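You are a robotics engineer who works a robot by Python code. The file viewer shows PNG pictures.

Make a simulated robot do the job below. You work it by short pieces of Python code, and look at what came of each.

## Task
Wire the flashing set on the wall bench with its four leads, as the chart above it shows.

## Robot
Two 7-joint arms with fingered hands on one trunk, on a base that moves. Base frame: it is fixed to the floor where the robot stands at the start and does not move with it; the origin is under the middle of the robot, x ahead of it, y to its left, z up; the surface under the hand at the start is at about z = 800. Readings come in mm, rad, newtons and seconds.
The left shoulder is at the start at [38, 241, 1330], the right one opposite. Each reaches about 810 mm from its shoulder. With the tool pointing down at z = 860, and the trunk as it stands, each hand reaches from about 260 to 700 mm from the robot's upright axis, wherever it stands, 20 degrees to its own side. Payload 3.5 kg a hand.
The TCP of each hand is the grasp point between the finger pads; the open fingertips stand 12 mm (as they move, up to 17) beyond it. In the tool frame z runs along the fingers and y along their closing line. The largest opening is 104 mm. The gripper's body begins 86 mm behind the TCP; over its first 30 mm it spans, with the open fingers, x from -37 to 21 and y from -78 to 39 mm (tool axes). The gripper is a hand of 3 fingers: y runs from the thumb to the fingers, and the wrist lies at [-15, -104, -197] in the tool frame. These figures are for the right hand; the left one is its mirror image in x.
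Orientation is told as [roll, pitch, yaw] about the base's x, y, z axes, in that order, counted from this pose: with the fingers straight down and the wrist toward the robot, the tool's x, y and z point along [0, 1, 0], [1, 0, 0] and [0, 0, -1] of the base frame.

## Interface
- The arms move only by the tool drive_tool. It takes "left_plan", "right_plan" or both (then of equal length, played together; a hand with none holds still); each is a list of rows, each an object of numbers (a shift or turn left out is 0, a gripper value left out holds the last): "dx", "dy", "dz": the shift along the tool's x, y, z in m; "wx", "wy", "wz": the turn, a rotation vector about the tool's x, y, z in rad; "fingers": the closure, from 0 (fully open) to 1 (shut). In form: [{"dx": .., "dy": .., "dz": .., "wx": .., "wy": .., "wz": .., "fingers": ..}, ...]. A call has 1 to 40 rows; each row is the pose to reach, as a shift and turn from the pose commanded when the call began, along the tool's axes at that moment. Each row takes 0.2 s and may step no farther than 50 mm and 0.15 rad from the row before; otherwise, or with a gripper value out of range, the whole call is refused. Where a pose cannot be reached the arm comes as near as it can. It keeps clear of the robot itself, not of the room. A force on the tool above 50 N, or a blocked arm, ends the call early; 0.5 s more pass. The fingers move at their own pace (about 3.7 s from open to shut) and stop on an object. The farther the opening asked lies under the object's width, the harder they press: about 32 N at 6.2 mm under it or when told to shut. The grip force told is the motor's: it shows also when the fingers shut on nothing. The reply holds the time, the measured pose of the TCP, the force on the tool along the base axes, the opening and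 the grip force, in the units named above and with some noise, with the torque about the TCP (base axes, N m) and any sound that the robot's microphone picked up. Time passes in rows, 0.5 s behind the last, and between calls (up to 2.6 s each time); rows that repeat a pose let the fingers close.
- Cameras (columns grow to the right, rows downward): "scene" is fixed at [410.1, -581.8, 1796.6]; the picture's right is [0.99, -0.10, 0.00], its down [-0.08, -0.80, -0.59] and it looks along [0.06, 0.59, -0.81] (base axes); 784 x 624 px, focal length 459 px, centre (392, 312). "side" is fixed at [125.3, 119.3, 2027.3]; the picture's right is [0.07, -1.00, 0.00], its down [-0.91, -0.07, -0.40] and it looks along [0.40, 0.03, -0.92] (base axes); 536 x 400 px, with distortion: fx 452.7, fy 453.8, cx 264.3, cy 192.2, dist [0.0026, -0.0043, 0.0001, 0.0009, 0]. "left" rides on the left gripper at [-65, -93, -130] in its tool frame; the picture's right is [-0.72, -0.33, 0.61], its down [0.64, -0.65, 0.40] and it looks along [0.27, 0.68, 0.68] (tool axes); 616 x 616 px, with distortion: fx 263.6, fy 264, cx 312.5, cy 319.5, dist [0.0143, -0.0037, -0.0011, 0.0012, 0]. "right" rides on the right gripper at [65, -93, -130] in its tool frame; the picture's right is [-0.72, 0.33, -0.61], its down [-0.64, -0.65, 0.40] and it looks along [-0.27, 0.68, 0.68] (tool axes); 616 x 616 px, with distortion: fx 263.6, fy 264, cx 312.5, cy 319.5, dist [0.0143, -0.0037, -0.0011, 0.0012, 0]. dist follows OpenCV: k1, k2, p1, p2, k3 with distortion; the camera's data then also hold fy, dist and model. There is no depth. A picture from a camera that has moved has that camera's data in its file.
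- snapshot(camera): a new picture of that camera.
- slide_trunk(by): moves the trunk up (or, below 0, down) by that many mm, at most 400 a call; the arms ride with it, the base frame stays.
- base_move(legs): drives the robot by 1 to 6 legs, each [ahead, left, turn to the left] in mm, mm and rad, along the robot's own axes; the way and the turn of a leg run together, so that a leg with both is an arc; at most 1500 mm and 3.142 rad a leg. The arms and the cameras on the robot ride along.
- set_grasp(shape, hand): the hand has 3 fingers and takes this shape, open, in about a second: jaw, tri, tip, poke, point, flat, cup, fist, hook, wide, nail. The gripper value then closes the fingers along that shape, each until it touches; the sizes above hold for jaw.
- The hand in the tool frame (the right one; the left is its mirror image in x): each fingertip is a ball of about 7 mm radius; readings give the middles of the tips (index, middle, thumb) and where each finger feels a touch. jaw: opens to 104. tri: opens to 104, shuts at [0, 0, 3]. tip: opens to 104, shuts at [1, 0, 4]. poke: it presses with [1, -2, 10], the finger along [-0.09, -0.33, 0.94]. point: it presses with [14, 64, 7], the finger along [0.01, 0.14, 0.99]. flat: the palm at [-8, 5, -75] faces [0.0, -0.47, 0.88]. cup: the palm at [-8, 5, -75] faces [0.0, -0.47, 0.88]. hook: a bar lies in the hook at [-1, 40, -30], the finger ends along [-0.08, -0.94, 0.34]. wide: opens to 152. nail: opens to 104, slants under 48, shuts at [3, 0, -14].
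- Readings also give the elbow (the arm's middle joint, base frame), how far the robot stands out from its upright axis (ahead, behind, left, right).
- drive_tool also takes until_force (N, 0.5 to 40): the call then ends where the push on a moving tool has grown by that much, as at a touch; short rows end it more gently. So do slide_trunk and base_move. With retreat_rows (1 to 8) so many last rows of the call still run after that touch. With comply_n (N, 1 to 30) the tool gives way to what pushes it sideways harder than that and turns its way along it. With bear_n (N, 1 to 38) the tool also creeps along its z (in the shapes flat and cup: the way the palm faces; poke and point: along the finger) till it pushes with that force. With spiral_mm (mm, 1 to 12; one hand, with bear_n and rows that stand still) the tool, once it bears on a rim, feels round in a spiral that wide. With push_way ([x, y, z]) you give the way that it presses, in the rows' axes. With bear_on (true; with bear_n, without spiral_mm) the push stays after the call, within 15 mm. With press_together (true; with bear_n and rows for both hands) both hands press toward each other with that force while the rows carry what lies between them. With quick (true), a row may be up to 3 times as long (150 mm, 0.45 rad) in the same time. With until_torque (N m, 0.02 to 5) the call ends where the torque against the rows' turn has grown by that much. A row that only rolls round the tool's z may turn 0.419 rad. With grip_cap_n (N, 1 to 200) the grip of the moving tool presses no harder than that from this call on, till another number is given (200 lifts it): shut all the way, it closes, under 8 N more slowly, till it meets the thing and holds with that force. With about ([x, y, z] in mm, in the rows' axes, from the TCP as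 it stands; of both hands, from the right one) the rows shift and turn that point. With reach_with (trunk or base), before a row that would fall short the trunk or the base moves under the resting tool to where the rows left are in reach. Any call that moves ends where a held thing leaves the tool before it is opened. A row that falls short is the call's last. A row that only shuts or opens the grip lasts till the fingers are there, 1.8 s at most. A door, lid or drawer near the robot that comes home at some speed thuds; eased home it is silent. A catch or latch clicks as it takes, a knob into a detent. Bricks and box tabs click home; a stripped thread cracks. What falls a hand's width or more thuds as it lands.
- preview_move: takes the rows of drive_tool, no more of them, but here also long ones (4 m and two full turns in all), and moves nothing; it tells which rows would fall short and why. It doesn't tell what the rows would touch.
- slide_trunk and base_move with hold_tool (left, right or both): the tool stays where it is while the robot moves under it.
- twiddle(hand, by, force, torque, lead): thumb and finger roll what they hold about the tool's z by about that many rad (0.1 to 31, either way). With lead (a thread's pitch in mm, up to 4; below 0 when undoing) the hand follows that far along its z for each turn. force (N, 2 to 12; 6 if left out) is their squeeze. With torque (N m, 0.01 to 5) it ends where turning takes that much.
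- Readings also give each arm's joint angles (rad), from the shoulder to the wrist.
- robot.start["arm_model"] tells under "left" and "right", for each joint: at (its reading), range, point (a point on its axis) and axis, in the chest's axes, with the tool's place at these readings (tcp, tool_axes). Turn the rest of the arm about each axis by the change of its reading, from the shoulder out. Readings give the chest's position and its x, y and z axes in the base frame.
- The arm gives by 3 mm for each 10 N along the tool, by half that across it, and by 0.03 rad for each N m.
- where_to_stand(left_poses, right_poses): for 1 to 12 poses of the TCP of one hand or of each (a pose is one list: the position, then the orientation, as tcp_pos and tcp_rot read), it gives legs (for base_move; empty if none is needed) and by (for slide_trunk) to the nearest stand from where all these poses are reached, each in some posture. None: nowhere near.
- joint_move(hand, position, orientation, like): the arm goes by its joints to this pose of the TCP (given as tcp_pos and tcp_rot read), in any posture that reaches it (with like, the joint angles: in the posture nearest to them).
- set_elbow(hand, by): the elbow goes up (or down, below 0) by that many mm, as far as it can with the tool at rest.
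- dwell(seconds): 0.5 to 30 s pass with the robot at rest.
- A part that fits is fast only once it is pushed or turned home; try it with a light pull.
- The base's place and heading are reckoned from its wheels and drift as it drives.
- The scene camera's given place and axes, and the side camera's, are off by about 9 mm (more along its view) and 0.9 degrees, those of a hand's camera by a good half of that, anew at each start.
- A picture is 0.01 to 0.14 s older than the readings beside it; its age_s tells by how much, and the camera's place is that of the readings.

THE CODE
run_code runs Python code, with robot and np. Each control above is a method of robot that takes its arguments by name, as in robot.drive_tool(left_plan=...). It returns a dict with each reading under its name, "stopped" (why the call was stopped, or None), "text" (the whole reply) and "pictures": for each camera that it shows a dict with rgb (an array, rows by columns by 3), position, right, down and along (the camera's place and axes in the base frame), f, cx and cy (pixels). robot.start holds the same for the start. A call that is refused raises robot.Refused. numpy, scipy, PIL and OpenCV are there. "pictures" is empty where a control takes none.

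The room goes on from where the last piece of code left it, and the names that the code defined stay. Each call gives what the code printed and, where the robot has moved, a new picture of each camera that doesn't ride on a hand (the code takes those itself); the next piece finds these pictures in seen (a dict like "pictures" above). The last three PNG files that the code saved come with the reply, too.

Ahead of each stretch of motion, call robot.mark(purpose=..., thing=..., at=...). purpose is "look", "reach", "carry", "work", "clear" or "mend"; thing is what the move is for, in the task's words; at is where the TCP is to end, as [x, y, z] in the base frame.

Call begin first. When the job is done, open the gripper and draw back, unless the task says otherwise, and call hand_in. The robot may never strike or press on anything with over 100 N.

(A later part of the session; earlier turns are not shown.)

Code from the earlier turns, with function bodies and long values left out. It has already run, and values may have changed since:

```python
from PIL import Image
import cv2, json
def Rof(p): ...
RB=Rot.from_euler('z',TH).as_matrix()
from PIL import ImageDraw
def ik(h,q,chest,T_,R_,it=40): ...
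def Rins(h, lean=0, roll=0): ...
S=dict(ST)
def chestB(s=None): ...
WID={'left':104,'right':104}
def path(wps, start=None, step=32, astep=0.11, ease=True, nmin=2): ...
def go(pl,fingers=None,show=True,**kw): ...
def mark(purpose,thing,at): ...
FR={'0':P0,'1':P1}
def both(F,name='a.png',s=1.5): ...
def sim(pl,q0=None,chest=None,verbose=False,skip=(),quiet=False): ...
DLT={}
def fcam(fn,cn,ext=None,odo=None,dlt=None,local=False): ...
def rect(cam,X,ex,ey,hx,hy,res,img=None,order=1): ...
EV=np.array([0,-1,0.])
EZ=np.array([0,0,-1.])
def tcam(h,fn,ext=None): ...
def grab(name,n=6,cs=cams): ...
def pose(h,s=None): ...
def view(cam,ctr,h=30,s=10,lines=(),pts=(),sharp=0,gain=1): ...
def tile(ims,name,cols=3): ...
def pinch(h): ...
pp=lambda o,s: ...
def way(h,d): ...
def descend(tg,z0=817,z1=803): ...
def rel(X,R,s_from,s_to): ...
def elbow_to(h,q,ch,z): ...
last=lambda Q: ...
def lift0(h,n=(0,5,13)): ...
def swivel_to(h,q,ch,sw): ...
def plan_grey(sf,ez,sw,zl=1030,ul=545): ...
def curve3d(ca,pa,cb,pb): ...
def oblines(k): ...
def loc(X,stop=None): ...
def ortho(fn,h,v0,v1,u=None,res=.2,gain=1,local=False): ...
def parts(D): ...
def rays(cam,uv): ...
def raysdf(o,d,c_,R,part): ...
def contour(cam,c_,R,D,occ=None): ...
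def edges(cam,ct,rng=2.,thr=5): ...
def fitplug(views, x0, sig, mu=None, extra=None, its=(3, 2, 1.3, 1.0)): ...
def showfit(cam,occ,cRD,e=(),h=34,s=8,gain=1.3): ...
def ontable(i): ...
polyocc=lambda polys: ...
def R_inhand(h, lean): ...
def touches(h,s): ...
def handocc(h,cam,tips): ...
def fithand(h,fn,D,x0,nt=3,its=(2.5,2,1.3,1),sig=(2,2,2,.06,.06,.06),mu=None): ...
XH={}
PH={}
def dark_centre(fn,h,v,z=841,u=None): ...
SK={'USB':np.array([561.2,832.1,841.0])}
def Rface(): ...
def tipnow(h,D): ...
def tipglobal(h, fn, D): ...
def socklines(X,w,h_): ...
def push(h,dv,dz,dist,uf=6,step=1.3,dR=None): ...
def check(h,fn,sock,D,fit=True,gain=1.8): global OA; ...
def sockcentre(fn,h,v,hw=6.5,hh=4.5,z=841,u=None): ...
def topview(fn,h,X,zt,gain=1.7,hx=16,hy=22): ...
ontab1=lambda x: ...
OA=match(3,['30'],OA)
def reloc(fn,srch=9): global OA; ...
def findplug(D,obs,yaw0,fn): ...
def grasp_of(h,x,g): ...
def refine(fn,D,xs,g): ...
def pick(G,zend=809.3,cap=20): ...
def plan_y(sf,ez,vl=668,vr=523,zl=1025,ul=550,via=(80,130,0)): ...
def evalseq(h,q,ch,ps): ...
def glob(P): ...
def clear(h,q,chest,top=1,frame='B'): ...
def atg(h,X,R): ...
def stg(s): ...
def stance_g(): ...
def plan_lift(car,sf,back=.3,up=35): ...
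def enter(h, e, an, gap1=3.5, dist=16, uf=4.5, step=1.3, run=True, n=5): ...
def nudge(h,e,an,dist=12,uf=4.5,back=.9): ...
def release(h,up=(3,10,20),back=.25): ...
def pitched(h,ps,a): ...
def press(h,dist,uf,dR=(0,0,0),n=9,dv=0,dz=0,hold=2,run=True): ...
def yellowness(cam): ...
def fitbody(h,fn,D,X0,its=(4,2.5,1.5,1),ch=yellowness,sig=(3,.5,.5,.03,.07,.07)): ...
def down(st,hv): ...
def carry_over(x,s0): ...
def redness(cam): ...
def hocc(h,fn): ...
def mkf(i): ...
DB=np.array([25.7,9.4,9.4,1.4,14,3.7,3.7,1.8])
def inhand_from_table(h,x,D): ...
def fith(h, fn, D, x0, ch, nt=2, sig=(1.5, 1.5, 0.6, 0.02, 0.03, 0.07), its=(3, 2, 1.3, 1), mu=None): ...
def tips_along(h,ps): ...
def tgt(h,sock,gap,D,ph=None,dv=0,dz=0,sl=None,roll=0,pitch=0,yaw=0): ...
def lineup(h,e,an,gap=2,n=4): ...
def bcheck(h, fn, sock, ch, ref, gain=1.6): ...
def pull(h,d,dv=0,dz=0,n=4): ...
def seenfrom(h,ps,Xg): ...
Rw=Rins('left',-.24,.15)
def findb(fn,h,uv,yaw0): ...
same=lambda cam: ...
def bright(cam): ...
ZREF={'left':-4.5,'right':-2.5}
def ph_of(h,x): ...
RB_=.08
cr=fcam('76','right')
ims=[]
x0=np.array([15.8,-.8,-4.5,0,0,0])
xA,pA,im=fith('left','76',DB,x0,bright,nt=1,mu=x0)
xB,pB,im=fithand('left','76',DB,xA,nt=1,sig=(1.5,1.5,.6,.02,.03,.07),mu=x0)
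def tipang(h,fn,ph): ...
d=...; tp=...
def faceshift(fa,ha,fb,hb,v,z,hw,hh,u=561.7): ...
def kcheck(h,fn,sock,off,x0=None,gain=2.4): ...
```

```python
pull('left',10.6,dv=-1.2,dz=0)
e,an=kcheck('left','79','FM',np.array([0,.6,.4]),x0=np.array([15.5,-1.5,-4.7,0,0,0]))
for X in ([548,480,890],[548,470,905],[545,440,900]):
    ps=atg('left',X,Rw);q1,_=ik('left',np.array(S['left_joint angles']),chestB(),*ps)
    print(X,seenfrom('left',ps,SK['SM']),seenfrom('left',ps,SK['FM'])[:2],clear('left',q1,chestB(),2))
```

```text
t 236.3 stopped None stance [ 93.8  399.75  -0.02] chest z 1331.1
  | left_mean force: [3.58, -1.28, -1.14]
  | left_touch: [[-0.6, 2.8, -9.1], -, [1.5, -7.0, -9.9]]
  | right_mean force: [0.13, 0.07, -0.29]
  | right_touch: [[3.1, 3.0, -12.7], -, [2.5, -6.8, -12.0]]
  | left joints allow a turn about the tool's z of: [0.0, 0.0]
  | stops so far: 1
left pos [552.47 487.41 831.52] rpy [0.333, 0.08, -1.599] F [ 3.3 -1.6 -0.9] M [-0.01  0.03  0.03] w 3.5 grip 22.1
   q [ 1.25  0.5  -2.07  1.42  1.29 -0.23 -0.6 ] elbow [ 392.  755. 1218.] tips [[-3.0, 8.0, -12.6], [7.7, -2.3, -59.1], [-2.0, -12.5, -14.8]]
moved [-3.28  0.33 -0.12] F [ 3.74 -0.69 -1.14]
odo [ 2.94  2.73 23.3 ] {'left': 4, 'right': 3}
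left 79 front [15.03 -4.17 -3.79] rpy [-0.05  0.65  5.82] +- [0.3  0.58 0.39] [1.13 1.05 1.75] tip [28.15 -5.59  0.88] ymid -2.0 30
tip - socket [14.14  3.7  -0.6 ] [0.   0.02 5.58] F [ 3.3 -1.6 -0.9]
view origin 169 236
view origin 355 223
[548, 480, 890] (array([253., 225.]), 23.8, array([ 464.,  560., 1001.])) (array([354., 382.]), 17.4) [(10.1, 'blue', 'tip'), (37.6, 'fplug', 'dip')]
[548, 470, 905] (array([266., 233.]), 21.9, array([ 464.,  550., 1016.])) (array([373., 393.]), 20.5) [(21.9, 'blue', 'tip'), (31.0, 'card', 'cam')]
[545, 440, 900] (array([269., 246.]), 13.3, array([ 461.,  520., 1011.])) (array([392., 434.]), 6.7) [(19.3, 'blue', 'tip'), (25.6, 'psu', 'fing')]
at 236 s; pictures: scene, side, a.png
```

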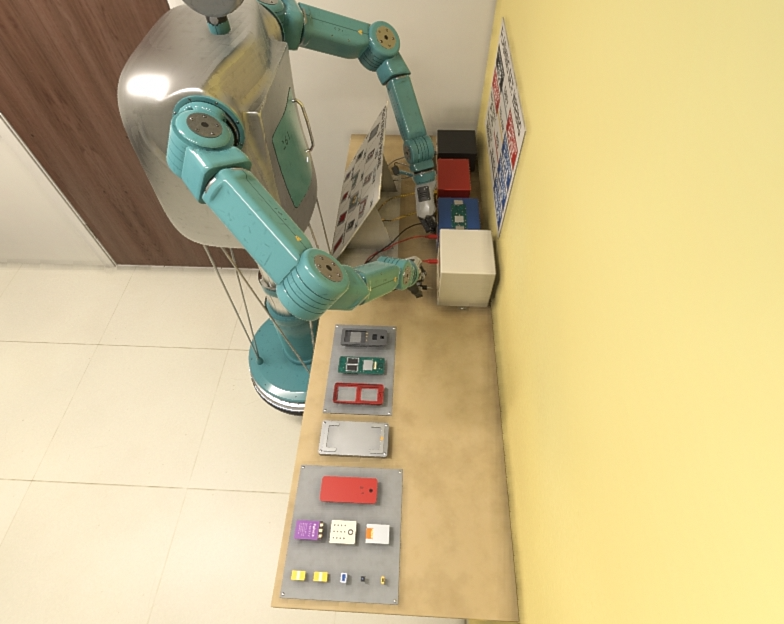

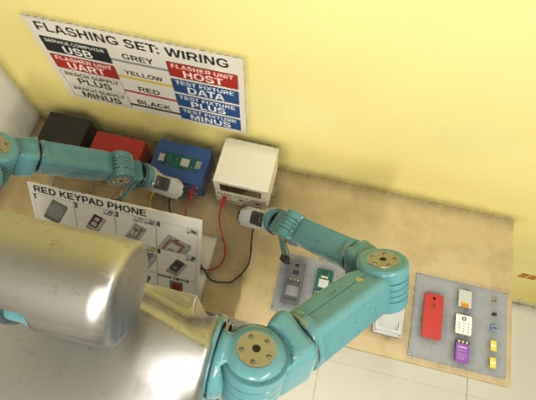

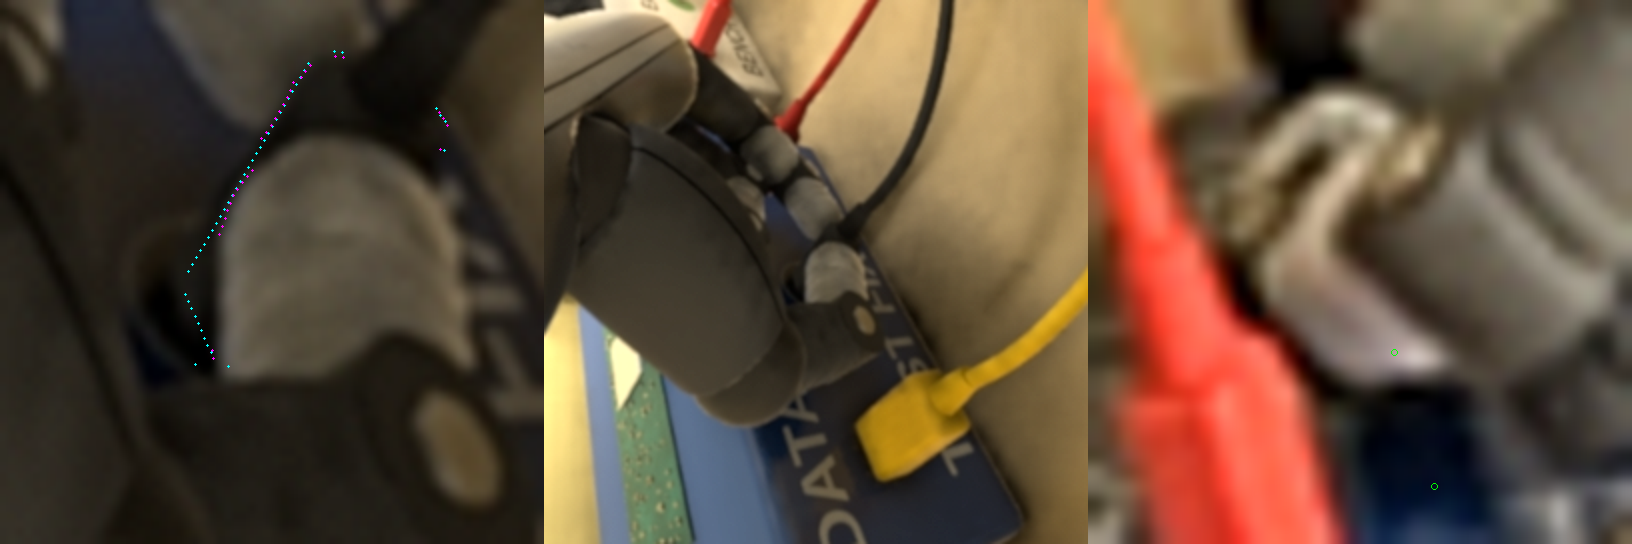

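```python
WID['left']=15
T,R=pose('left');f0={'left':[(T+[1.5,0,-.4],R)]*3+[(T+[1.5-.25*z,0,z],R) for z in (3,10,20)]}
p2=path({'left':[atg('left',[542,484,890],Rins('left',-.28,.12)),atg('left',[548,470,908],Rw)]},start=last(f0),step=18)
pl={'left':f0['left']+p2['left']};sim(pl)
mark('clear','black lead plug in fixture MINUS',pl['left'][-1][0])
go(pl,.86)
grab('80',16);reloc('80',3);both(FR['80'])
XH['right'],PH['right'],im=fith('right','80',DB,XH['right'],same,nt=3,mu=np.r_[XH['right'][:2],ZREF['right'],0,0,0])
tp,an,d=tipang('right','80',PH['right']);print(tp-SK['SM'],an,sockcentre('80','right',298.8,3,3,u=562.2,z=840.5))
cl=fcam('80','left')
tile([im,view(cl,tp-7*d,17,16,sharp=1,gain=1.2),view(cl,tp-7*d,17,16,pts=[tp,tp-14*d],sharp=1,gain=1.2)],'b.png')
```

```text
left 11 rows, unreached 0 margin (0.49, 3, 0) dq 0.07 end q [ 1.4   0.48 -2.03  1.52  1.42 -0.47 -0.56] elbow [ 411.  746. 1256.] [(3.2, 'dataplug', 'thumb', 0), (3.6, 'blue', 'mid', 0), (3.9, 'fplug', 'fing', 0), (21.3, 'card', 'fore', 2)]
arm-arm 136
t 238.8 stopped None stance [ 93.8  399.75  -0.02] chest z 1330.8
  | right_touch: [[3.6, 1.7, -12.4], -, [3.1, -7.5, -13.9]]
  | left joints allow a turn about the tool's z of: [2.443, 0.0]
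  | stops so far: 1
left pos [554.45 467.31 894.  ] rpy [0.243, 0.15, -1.59] F [-0.38  0.45  0.2 ] M [ 0.03  0.   -0.02] w 15.4 grip 0.1
   q [ 1.4   0.48 -2.04  1.53  1.39 -0.46 -0.52] elbow [ 412.  746. 1257.] tips [[-2.8, 14.6, -14.0], [8.2, -2.6, -47.5], [-2.9, -15.3, -15.1]]
odo [ 2.94  2.74 23.46] {'left': 9, 'right': 4}
right 80 front [-13.9   -3.53  -2.52] rpy [ 0.1  -1.05 -3.35] +- [0.26 0.43 0.37] [1.1  0.79 1.23] tip [-26.59  -4.35   3.33] ymid -2.36 36
[-13.67  -9.87  14.99] [ 0.   -0.96 -3.51] [562.2  297.85 841.1    0.56]
view origin 246 196
view origin 246 196
at 239 s; pictures: scene, side, a.png, b.png
```

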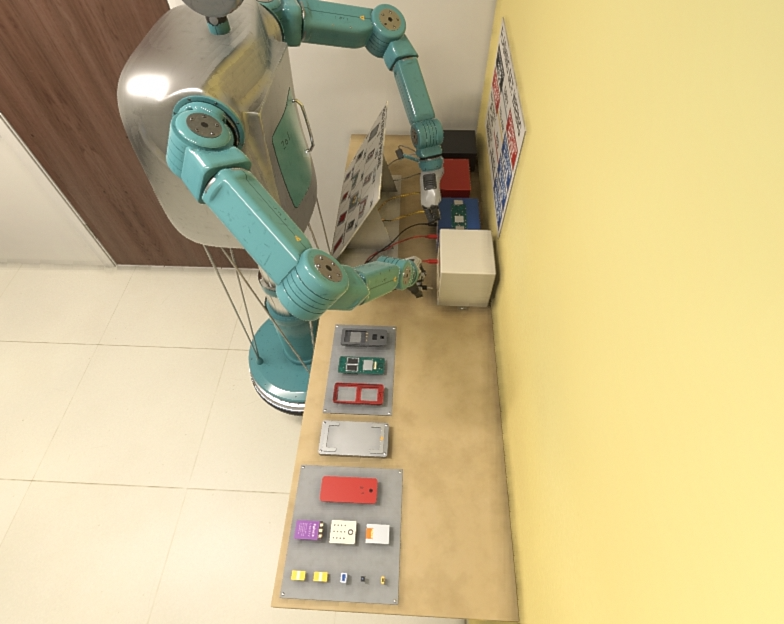

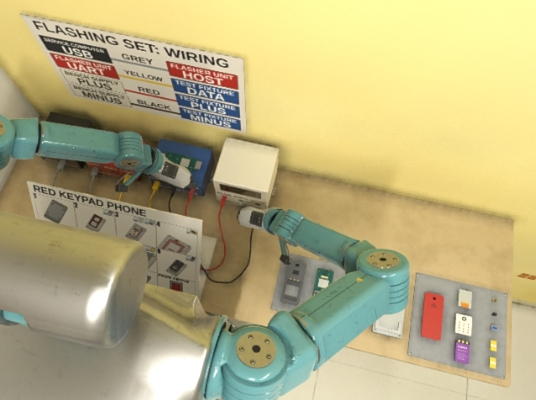

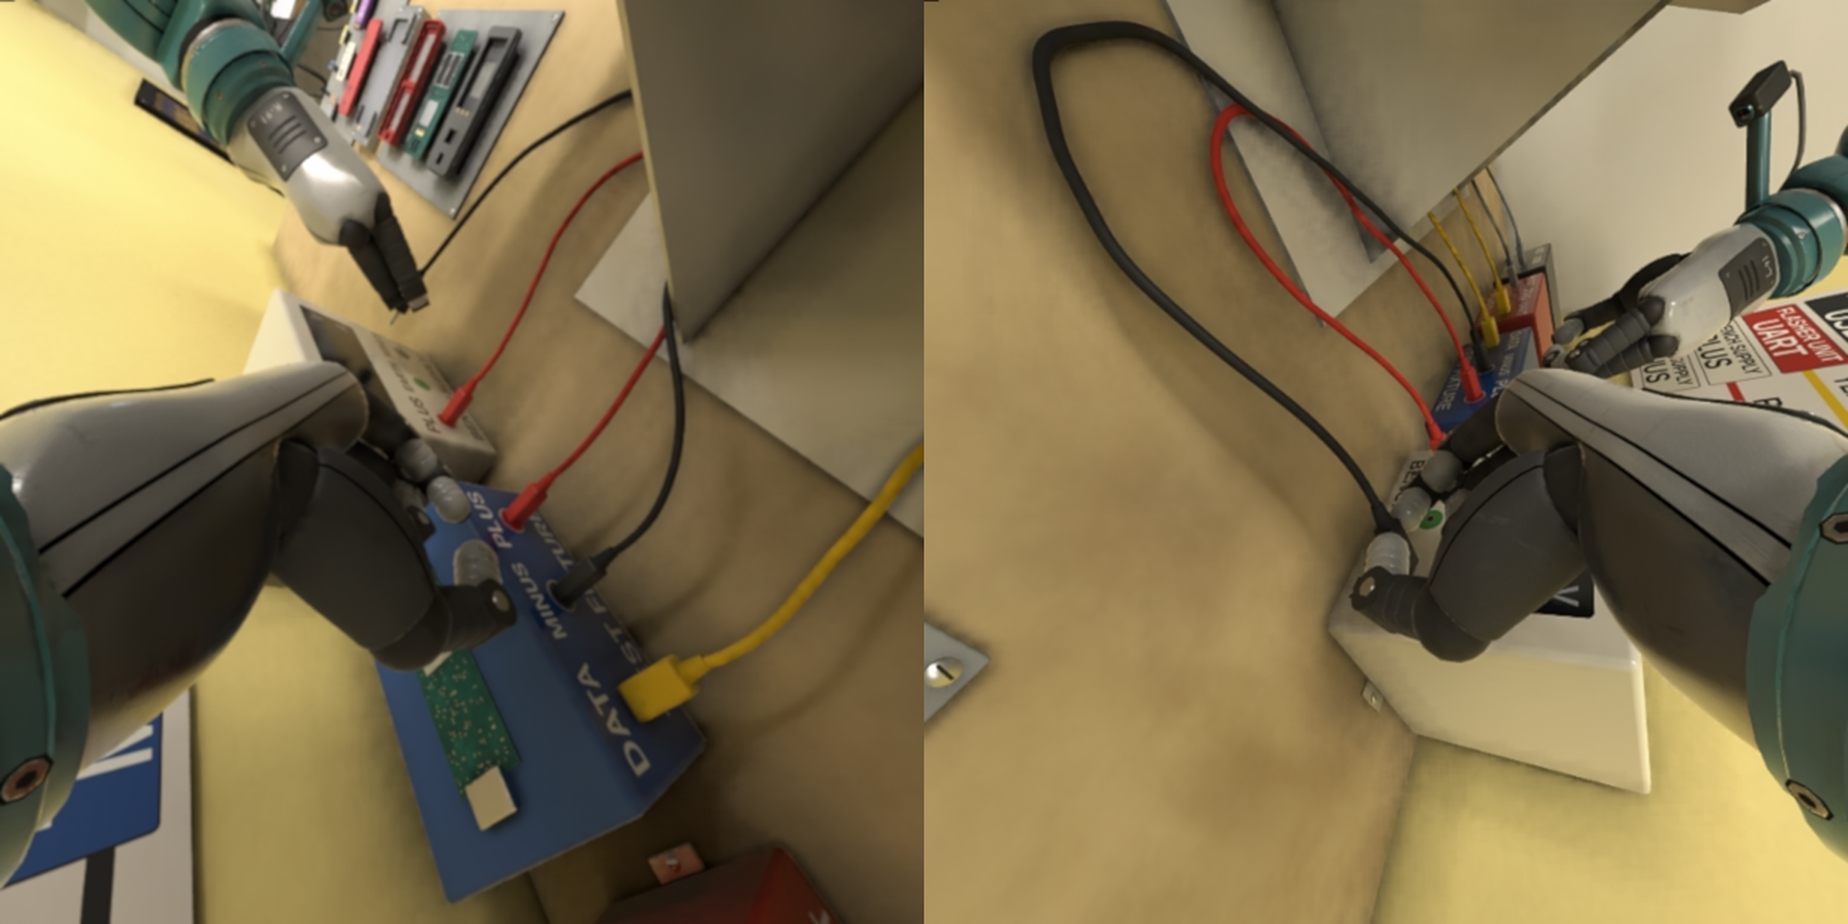

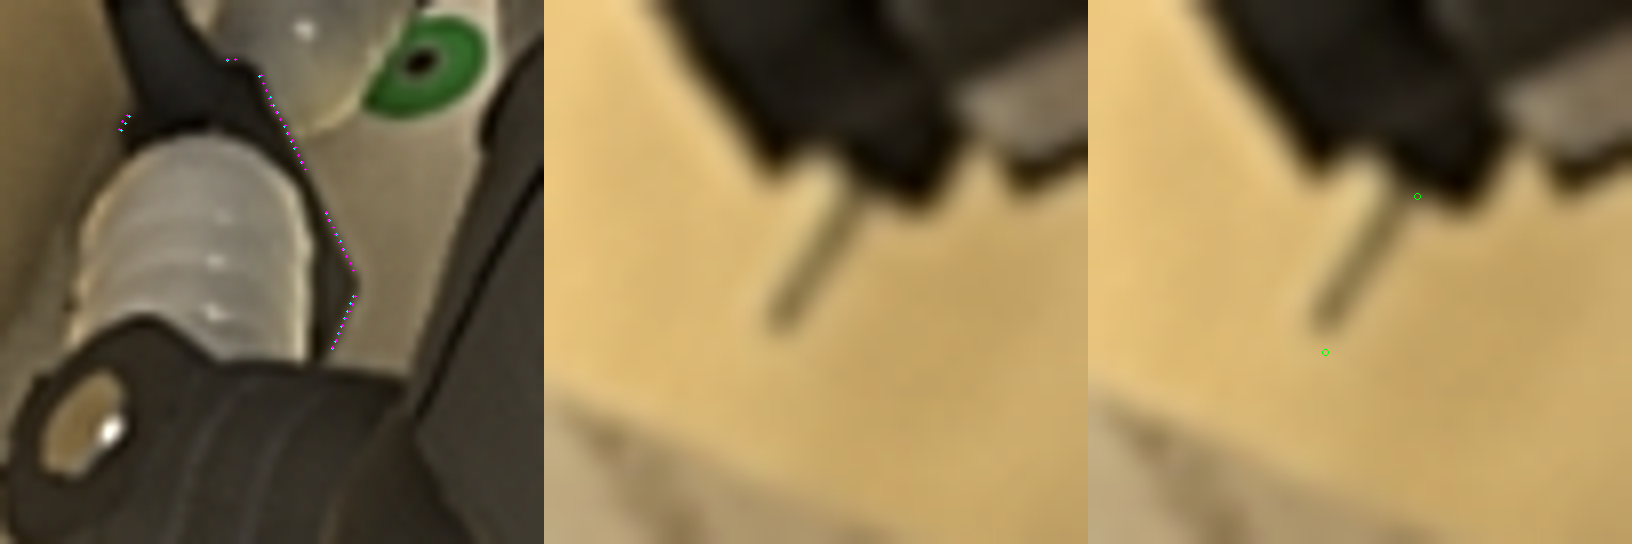

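```python
pre=tgt('right','SM',3,DB,dv=-1,dz=-.3,yaw=-.015)
pl=path({'right':[(pre[0]+[-5,-2,3],pre[1]),pre]},step=8);pl['right']+=[pre];sim(pl);print(tips_along('right',pl['right']))
mark('carry','black lead plug to supply MINUS',pre[0])
go(pl)
grab('81',16);reloc('81',3);print([k for k in OA if k[1:]==('81','right')],DLT.get(('81','right')))
XH['right'],PH['right'],im=fith('right','81',DB,XH['right'],same,nt=3,mu=np.r_[XH['right'][:2],ZREF['right'],0,0,0])
tp,an,d=tipang('right','81',PH['right']);print(tp-SK['SM'],an)
cl=fcam('81','left')
tile([im,view(fcam('80','left'),SK['SM']-[7,0,0],17,16,pts=[SK['SM']],sharp=1,gain=1.3),view(cl,SK['SM']-[7,0,0],17,16,pts=[tp,tp-14*d,SK['SM']],sharp=1,gain=1.3)],'a.png')
def ortho2(fn,h,v0,v1,z0,z1,u=562.2,res=.2,gain=1.2):
    im=rect(fcam(fn,h),[u,(v0+v1)/2,(z0+z1)/2],EV,EZ,(v1-v0)/2,(z1-z0)/2,res,order=3)
    im=Image.fromarray(np.clip(im.astype(float)*gain,0,255).astype(np.uint8));dd=ImageDraw.Draw(im)
    for v in range(v0,v1,10):
        for z in range(z0,z1,10): dd.ellipse([(v1-v)/res-1,(z1-z)/res-1,(v1-v)/res+1,(z1-z)/res+1],fill='cyan')
    return np.array(im)
tile([ortho2(fn,'right',210,330,790,950) for fn in ('81','65','4')],'b.png')
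```

```text
right 6 rows, unreached 0 margin (0.38, 3, 4) dq 0.11 end q [ 1.27  0.63 -2.19  1.5   1.03 -0.   -0.45] elbow [ 355.   -7. 1226.] [(23.4, 'psu', 'mid', 4), (37.4, 'table', 'ttip', 4), (50.0, 'splug', 'fing', 4), (118.3, 'blue', 'fing', 4)]
arm-arm 130
[[549, 853], [551, 848], [554, 843], [557, 841], [559, 840], [559, 840]]
t 240.9 stopped None stance [ 93.8  399.75  -0.02] chest z 1330.8
  | right_touch: [[2.0, 2.8, -11.8], -, [2.5, -7.5, -12.2]]
  | right joints allow a turn about the tool's z of: [0.0, -0.175]
  | stops so far: 1
right pos [531.87 249.74 832.84] rpy [-0.433, 0.0, 1.588] F [-0.56  0.32 -0.2 ] M [ 0.02  0.   -0.01] w 5.0 grip 10.2
   q [ 1.26  0.64 -2.17  1.51  1.   -0.01 -0.43] elbow [ 354.  -11. 1225.] tips [[3.6, 7.8, -13.8], [-8.6, -1.5, -58.5], [3.6, -13.1, -15.6]]
odo [ 2.94  2.85 23.51] {'left': 10, 'right': 1}
[('ch710_1085', '81', 'right')] [ 0.09 -0.02 -0.09 -0.    0.   -0.  ]
right 81 front [-13.79  -3.6   -2.61] rpy [ 0.08 -0.8  -3.49] +- [0.25 0.43 0.36] [1.1  0.74 1.22] tip [-26.46  -4.45   3.29] ymid -2.4 36
[-2.92 -0.95  0.35] [ 0.    0.2  -1.15]
view origin 253 214
view origin 253 213
at 241 s; pictures: scene, side, a.png, b.png
```

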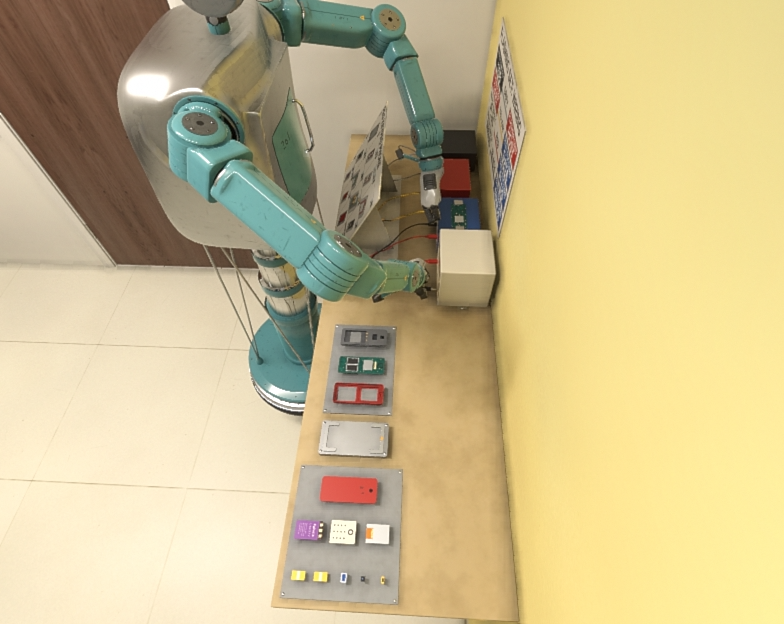

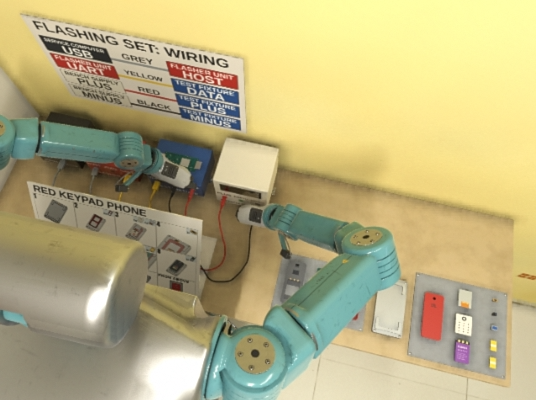

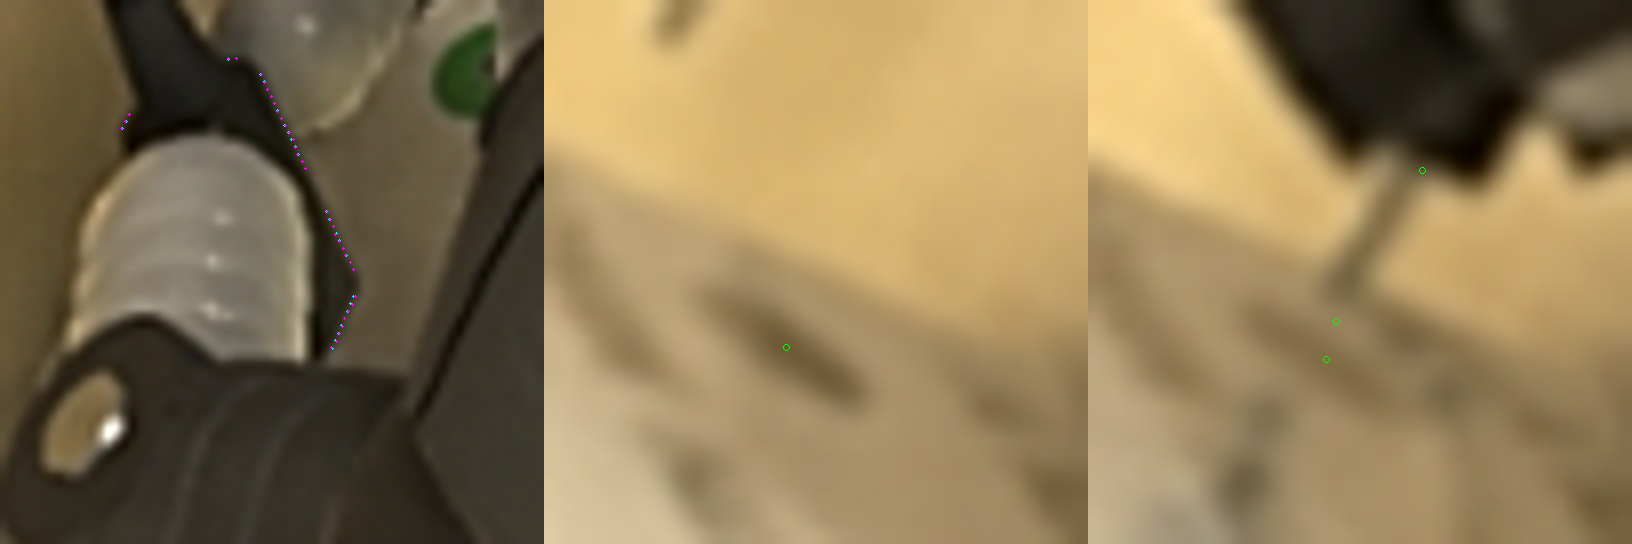

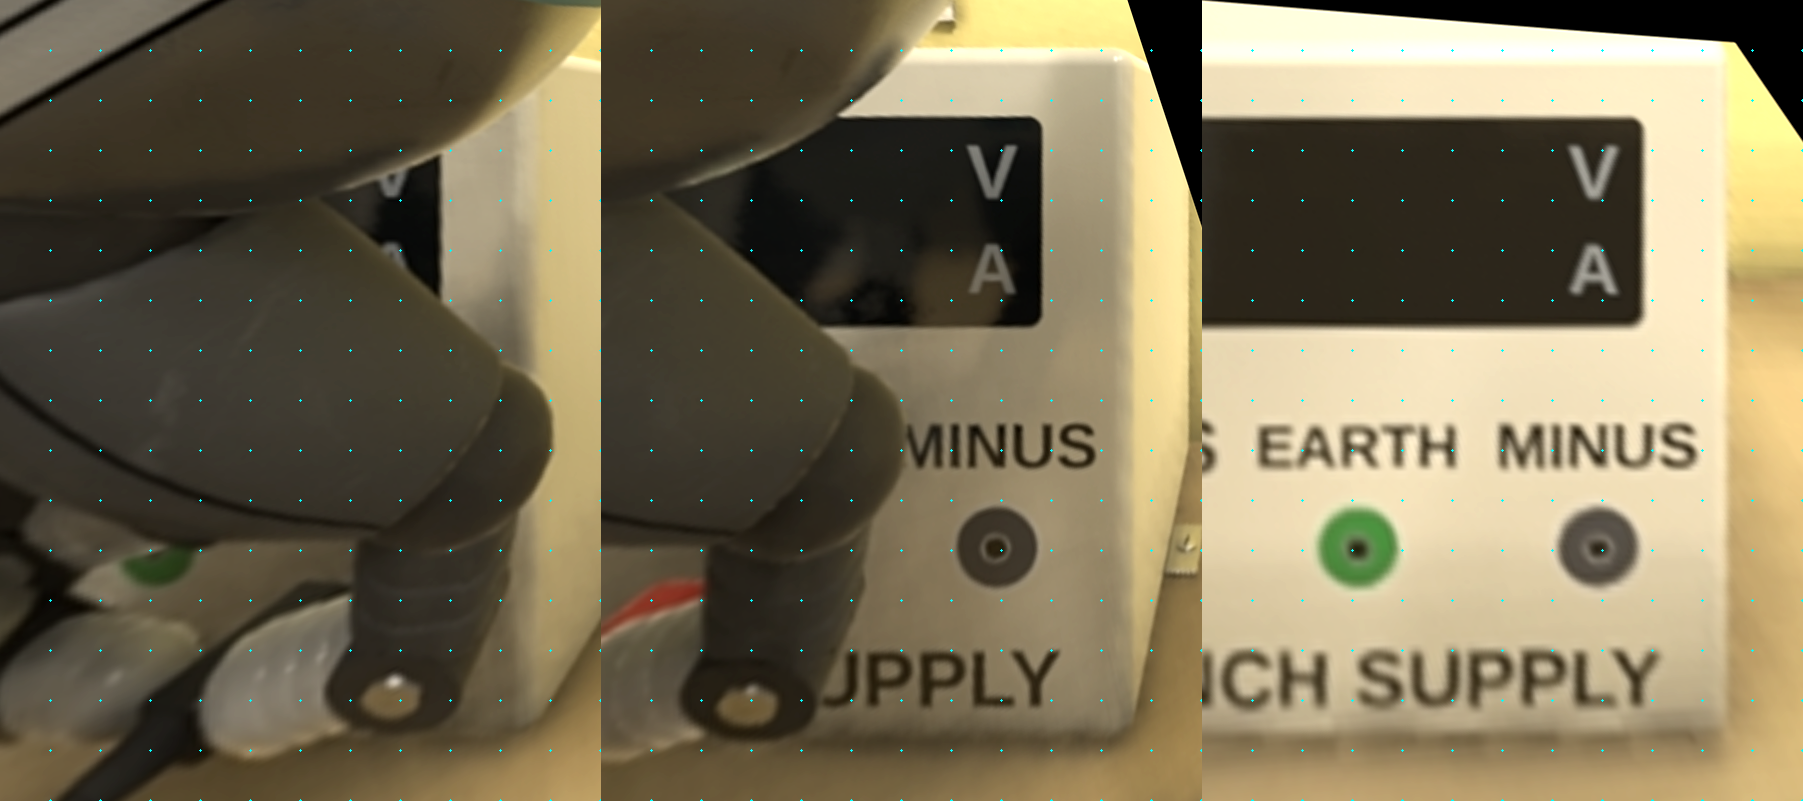

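```python
mark('work','black lead plug into supply MINUS',tgt('right','SM',-13,DB)[0])
S0=enter('right',np.array([-3.6,-1.6,.5]),np.array([0,0,-1.0]),gap1=2.2,n=3,dist=17,uf=4)
e,an=kcheck('right','82','SM',np.array([0,0,.2]),gain=1.3)
```

```text
right 16 rows, unreached 0 margin (0.24, 3, 15) dq 0.03 end q [ 1.35  0.54 -2.32  1.42  0.91  0.1  -0.22] elbow [ 374.   13. 1239.] [(5.1, 'psu', 'mid', 15), (37.6, 'table', 'ttip', 2), (44.7, 'splug', 'fing', 15), (111.6, 'blue', 'fing', 15)]
arm-arm 127
t 243.7 stopped stopped in row 11 (right hand): the force on the tool changed by as much as was asked; the commanded pose now lies on the row's line, as far along as the tool got stance [ 93.8  399.75  -0.02] chest z 1330.8
  | right_touch: [[0.5, 3.6, -10.7], -, [0.8, -6.9, -10.2]]
  | right joints allow a turn about the tool's z of: [0.0, -0.175]
  | stops so far: 1
  | stopped in row 11 (right hand): the force on the tool changed by as much as was asked; the commanded pose now lies on the row's line, as far along as the tool got
right pos [540.33 250.55 831.49] rpy [-0.433, -0.0, 1.608] F [-1.3  -0.11 -1.6 ] M [ 0.01  0.02 -0.02] w 5.1 grip 19.8
   q [ 1.33  0.57 -2.29  1.46  1.03  0.07 -0.38] elbow [ 368.    6. 1234.] tips [[3.6, 7.8, -13.8], [-8.6, -1.5, -58.5], [3.2, -12.9, -15.3]]
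tip - socket by readings [ 4.9  -0.11 -0.83]
odo [ 2.93  2.89 23.61] {'left': 7, 'right': 2}
right 82 front [-13.9   -2.95  -2.39] rpy [-0.09 -0.59 -2.28] +- [0.27 0.43 0.36] [1.11 0.77 1.22] tip [-26.56  -3.51   3.56] ymid -2.05 37
tip - socket [ 5.46  1.61 -1.24] [0.   0.36 1.22] F [-1.3  -0.11 -1.6 ]
view origin 186 234
view origin 254 213
at 244 s; pictures: scene, side, a.png
```

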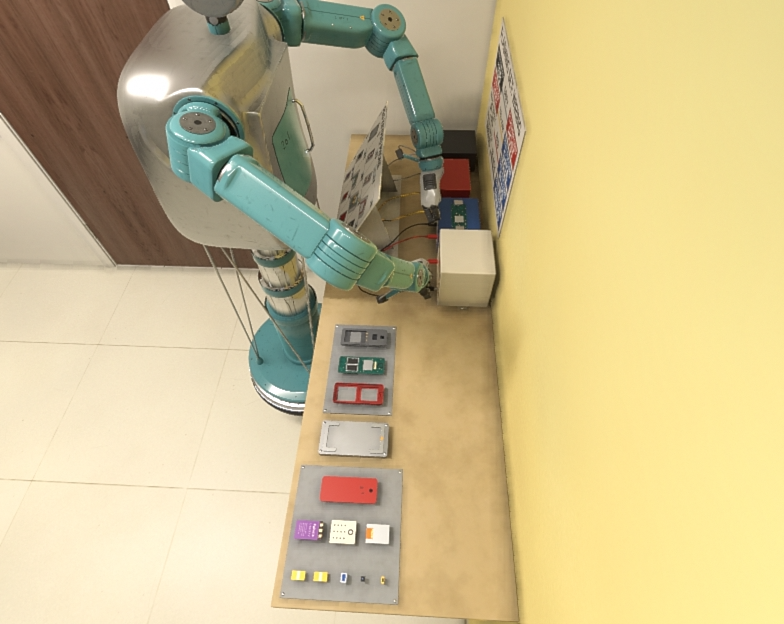

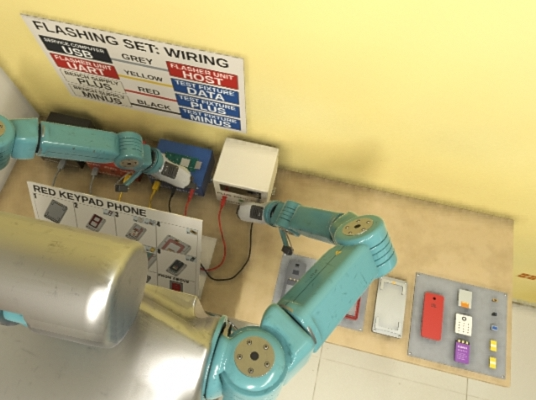

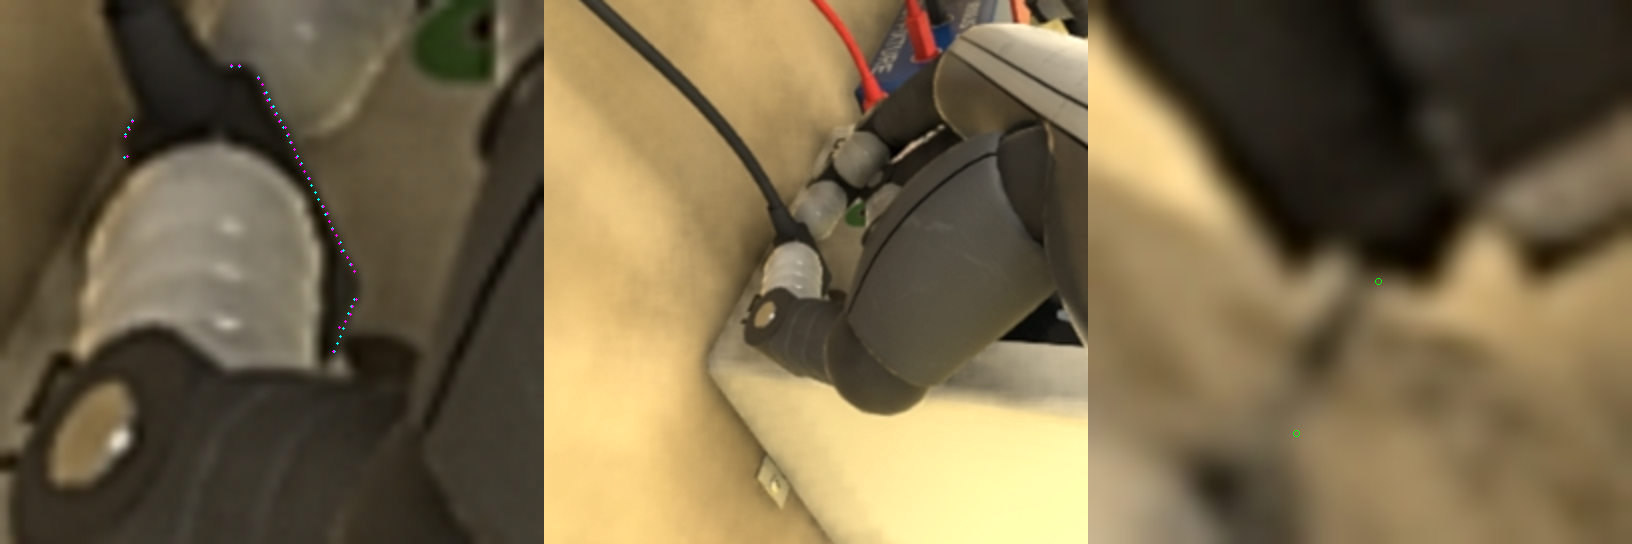

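```python
press('right',16,17,dv=.2,dz=.4,n=12)
print(RB.T@np.array(S['right_mean force']),clear('right',S['right_joint angles'],chestB(),3))
e,an=kcheck('right','83','SM',np.array([0,0,.2]),x0=np.array([-11.7,-2.7,-3.4,0,0,0]),gain=1.3)
```

```text
right 14 rows, unreached 0 margin (0.22, 3, 10) dq 0.02 end q [ 1.36  0.52 -2.33  1.39  0.81  0.12 -0.11] elbow [ 376.   18. 1239.] [(-1.1, 'psu', 'mid', 12), (36.8, 'table', 'ttip', 0), (44.3, 'splug', 'fing', 9), (110.1, 'blue', 'fing', 11)]
arm-arm 127
t 246.8 stopped None stance [ 93.8  399.75  -0.02] chest z 1329.3
  | left_mean force: [-0.26, -0.25, 0.32]
  | right_mean force: [-9.51, 1.25, -0.37]
  | right_touch: [[0.1, 2.5, -9.9], -, [3.1, -6.7, -10.3]]
  | right joints allow a turn about the tool's z of: [0.175, -0.175]
  | stops so far: 1
right pos [551.55 250.8  831.96] rpy [-0.43, -0.001, 1.609] F [-8.78  0.41 -0.5 ] M [ 0.   -0.07 -0.01] w 5.4 grip 21.9
   q [ 1.38  0.51 -2.39  1.41  1.04  0.14 -0.3 ] elbow [ 378.   22. 1246.] tips [[3.6, 7.8, -13.8], [-8.6, -1.5, -58.5], [4.9, -13.4, -14.5]]
no snap [11.25  0.23  0.49] F [-8.78  0.41 -0.5 ]
[-9.59 -0.28 -0.37] [(2.8, 'psu', 'mid'), (36.4, 'table', 'ttip'), (44.1, 'splug', 'fing')]
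odo [ 2.95  2.87 23.81] {'left': 5, 'right': 3}
right 83 front [-8.93 -4.33 -3.24] rpy [-0.06  3.43 -7.96] +- [0.3  0.56 0.36] [1.11 0.98 1.85] tip [-21.03  -6.27   3.53] ymid -2.37 38
tip - socket [11.78 -0.9  -2.91] [ 0.    4.52 -4.38] F [-8.78  0.41 -0.5 ]
view origin 186 234
view origin 254 213
at 247 s; pictures: scene, side, a.png
```

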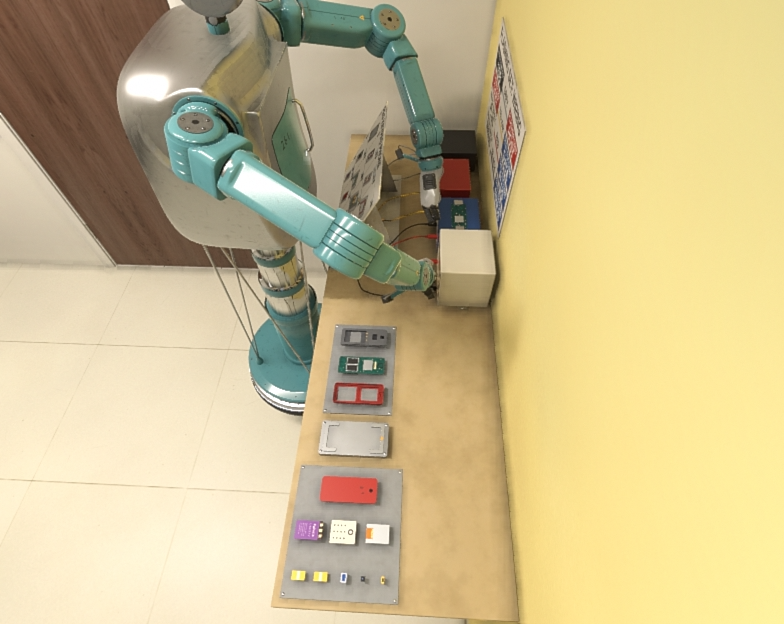

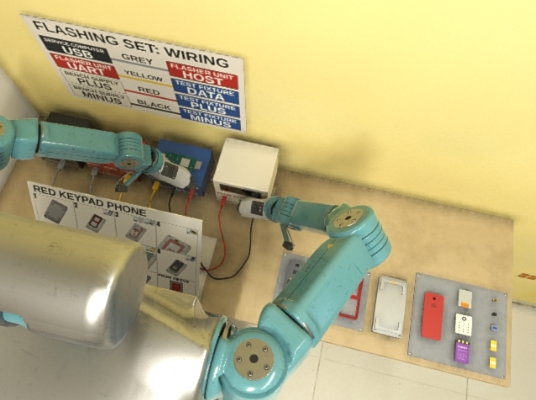

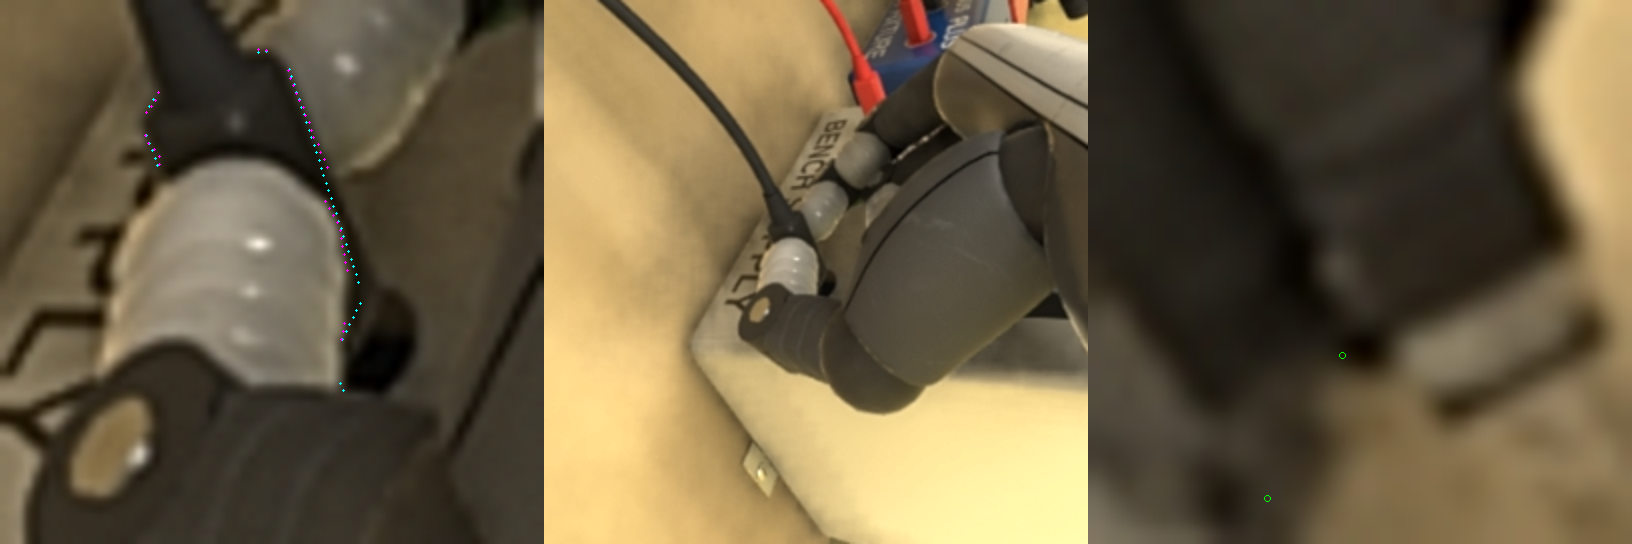

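```python
press('right',3.5,9,dR=(0,-1,0),n=4,hold=3)
print(RB.T@np.array(S['right_mean force']),clear('right',S['right_joint angles'],chestB(),2))
e,an=kcheck('right','84','SM',np.array([0,0,.2]),x0=np.array([-9.5,-2.7,-4.4,0,0,0]),gain=1.3)
```

```text
right 7 rows, unreached 0 margin (0.2, 3, 0) dq 0.03 end q [ 1.35  0.54 -2.32  1.41  0.89  0.11 -0.22] elbow [ 374.   14. 1237.] [(0.5, 'psu', 'mid', 3), (37.2, 'table', 'ttip', 0), (43.9, 'splug', 'fing', 3), (110.2, 'blue', 'fing', 3)]
arm-arm 127
t 248.4 stopped None stance [ 93.8  399.75  -0.03] chest z 1330.1
  | left_mean force: [0.2, -0.1, 0.18]
  | right_mean force: [-12.59, 0.92, 2.2]
  | right_touch: [[1.0, 2.0, -9.0], -, [1.9, -7.1, -10.0]]
  | right joints allow a turn about the tool's z of: [0.175, -0.175]
  | heard: snap
  | stops so far: 1
right pos [554.39 250.79 831.58] rpy [-0.446, 0.002, 1.614] F [-13.36  -1.95   2.3 ] M [ 0.01 -0.13 -0.04] w 5.4 grip 22.1
   q [ 1.37  0.51 -2.37  1.4   1.03  0.14 -0.32] elbow [ 378.   20. 1240.] tips [[3.6, 7.8, -13.8], [-8.6, -1.5, -58.5], [4.9, -13.4, -14.5]]
SNAP [ 2.65 -0.02 -0.51] F [-13.36  -1.95   2.3 ]
[-12.58  -1.1    2.2 ] [(0.8, 'psu', 'mid'), (36.8, 'table', 'ttip')]
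odo [ 2.93  2.85 23.9 ] {'left': 5, 'right': 3}
right 84 front [-8.47 -4.57 -3.86] rpy [-0.09  2.58 -7.73] +- [0.32 0.54 0.38] [1.12 0.99 1.86] tip [-20.67  -6.45   2.73] ymid -2.52 36
tip - socket [14.14 -1.03 -2.61] [ 0.    2.78 -3.88] F [-13.36  -1.95   2.3 ]
view origin 186 234
view origin 254 214
at 248 s; pictures: scene, side, a.png
```

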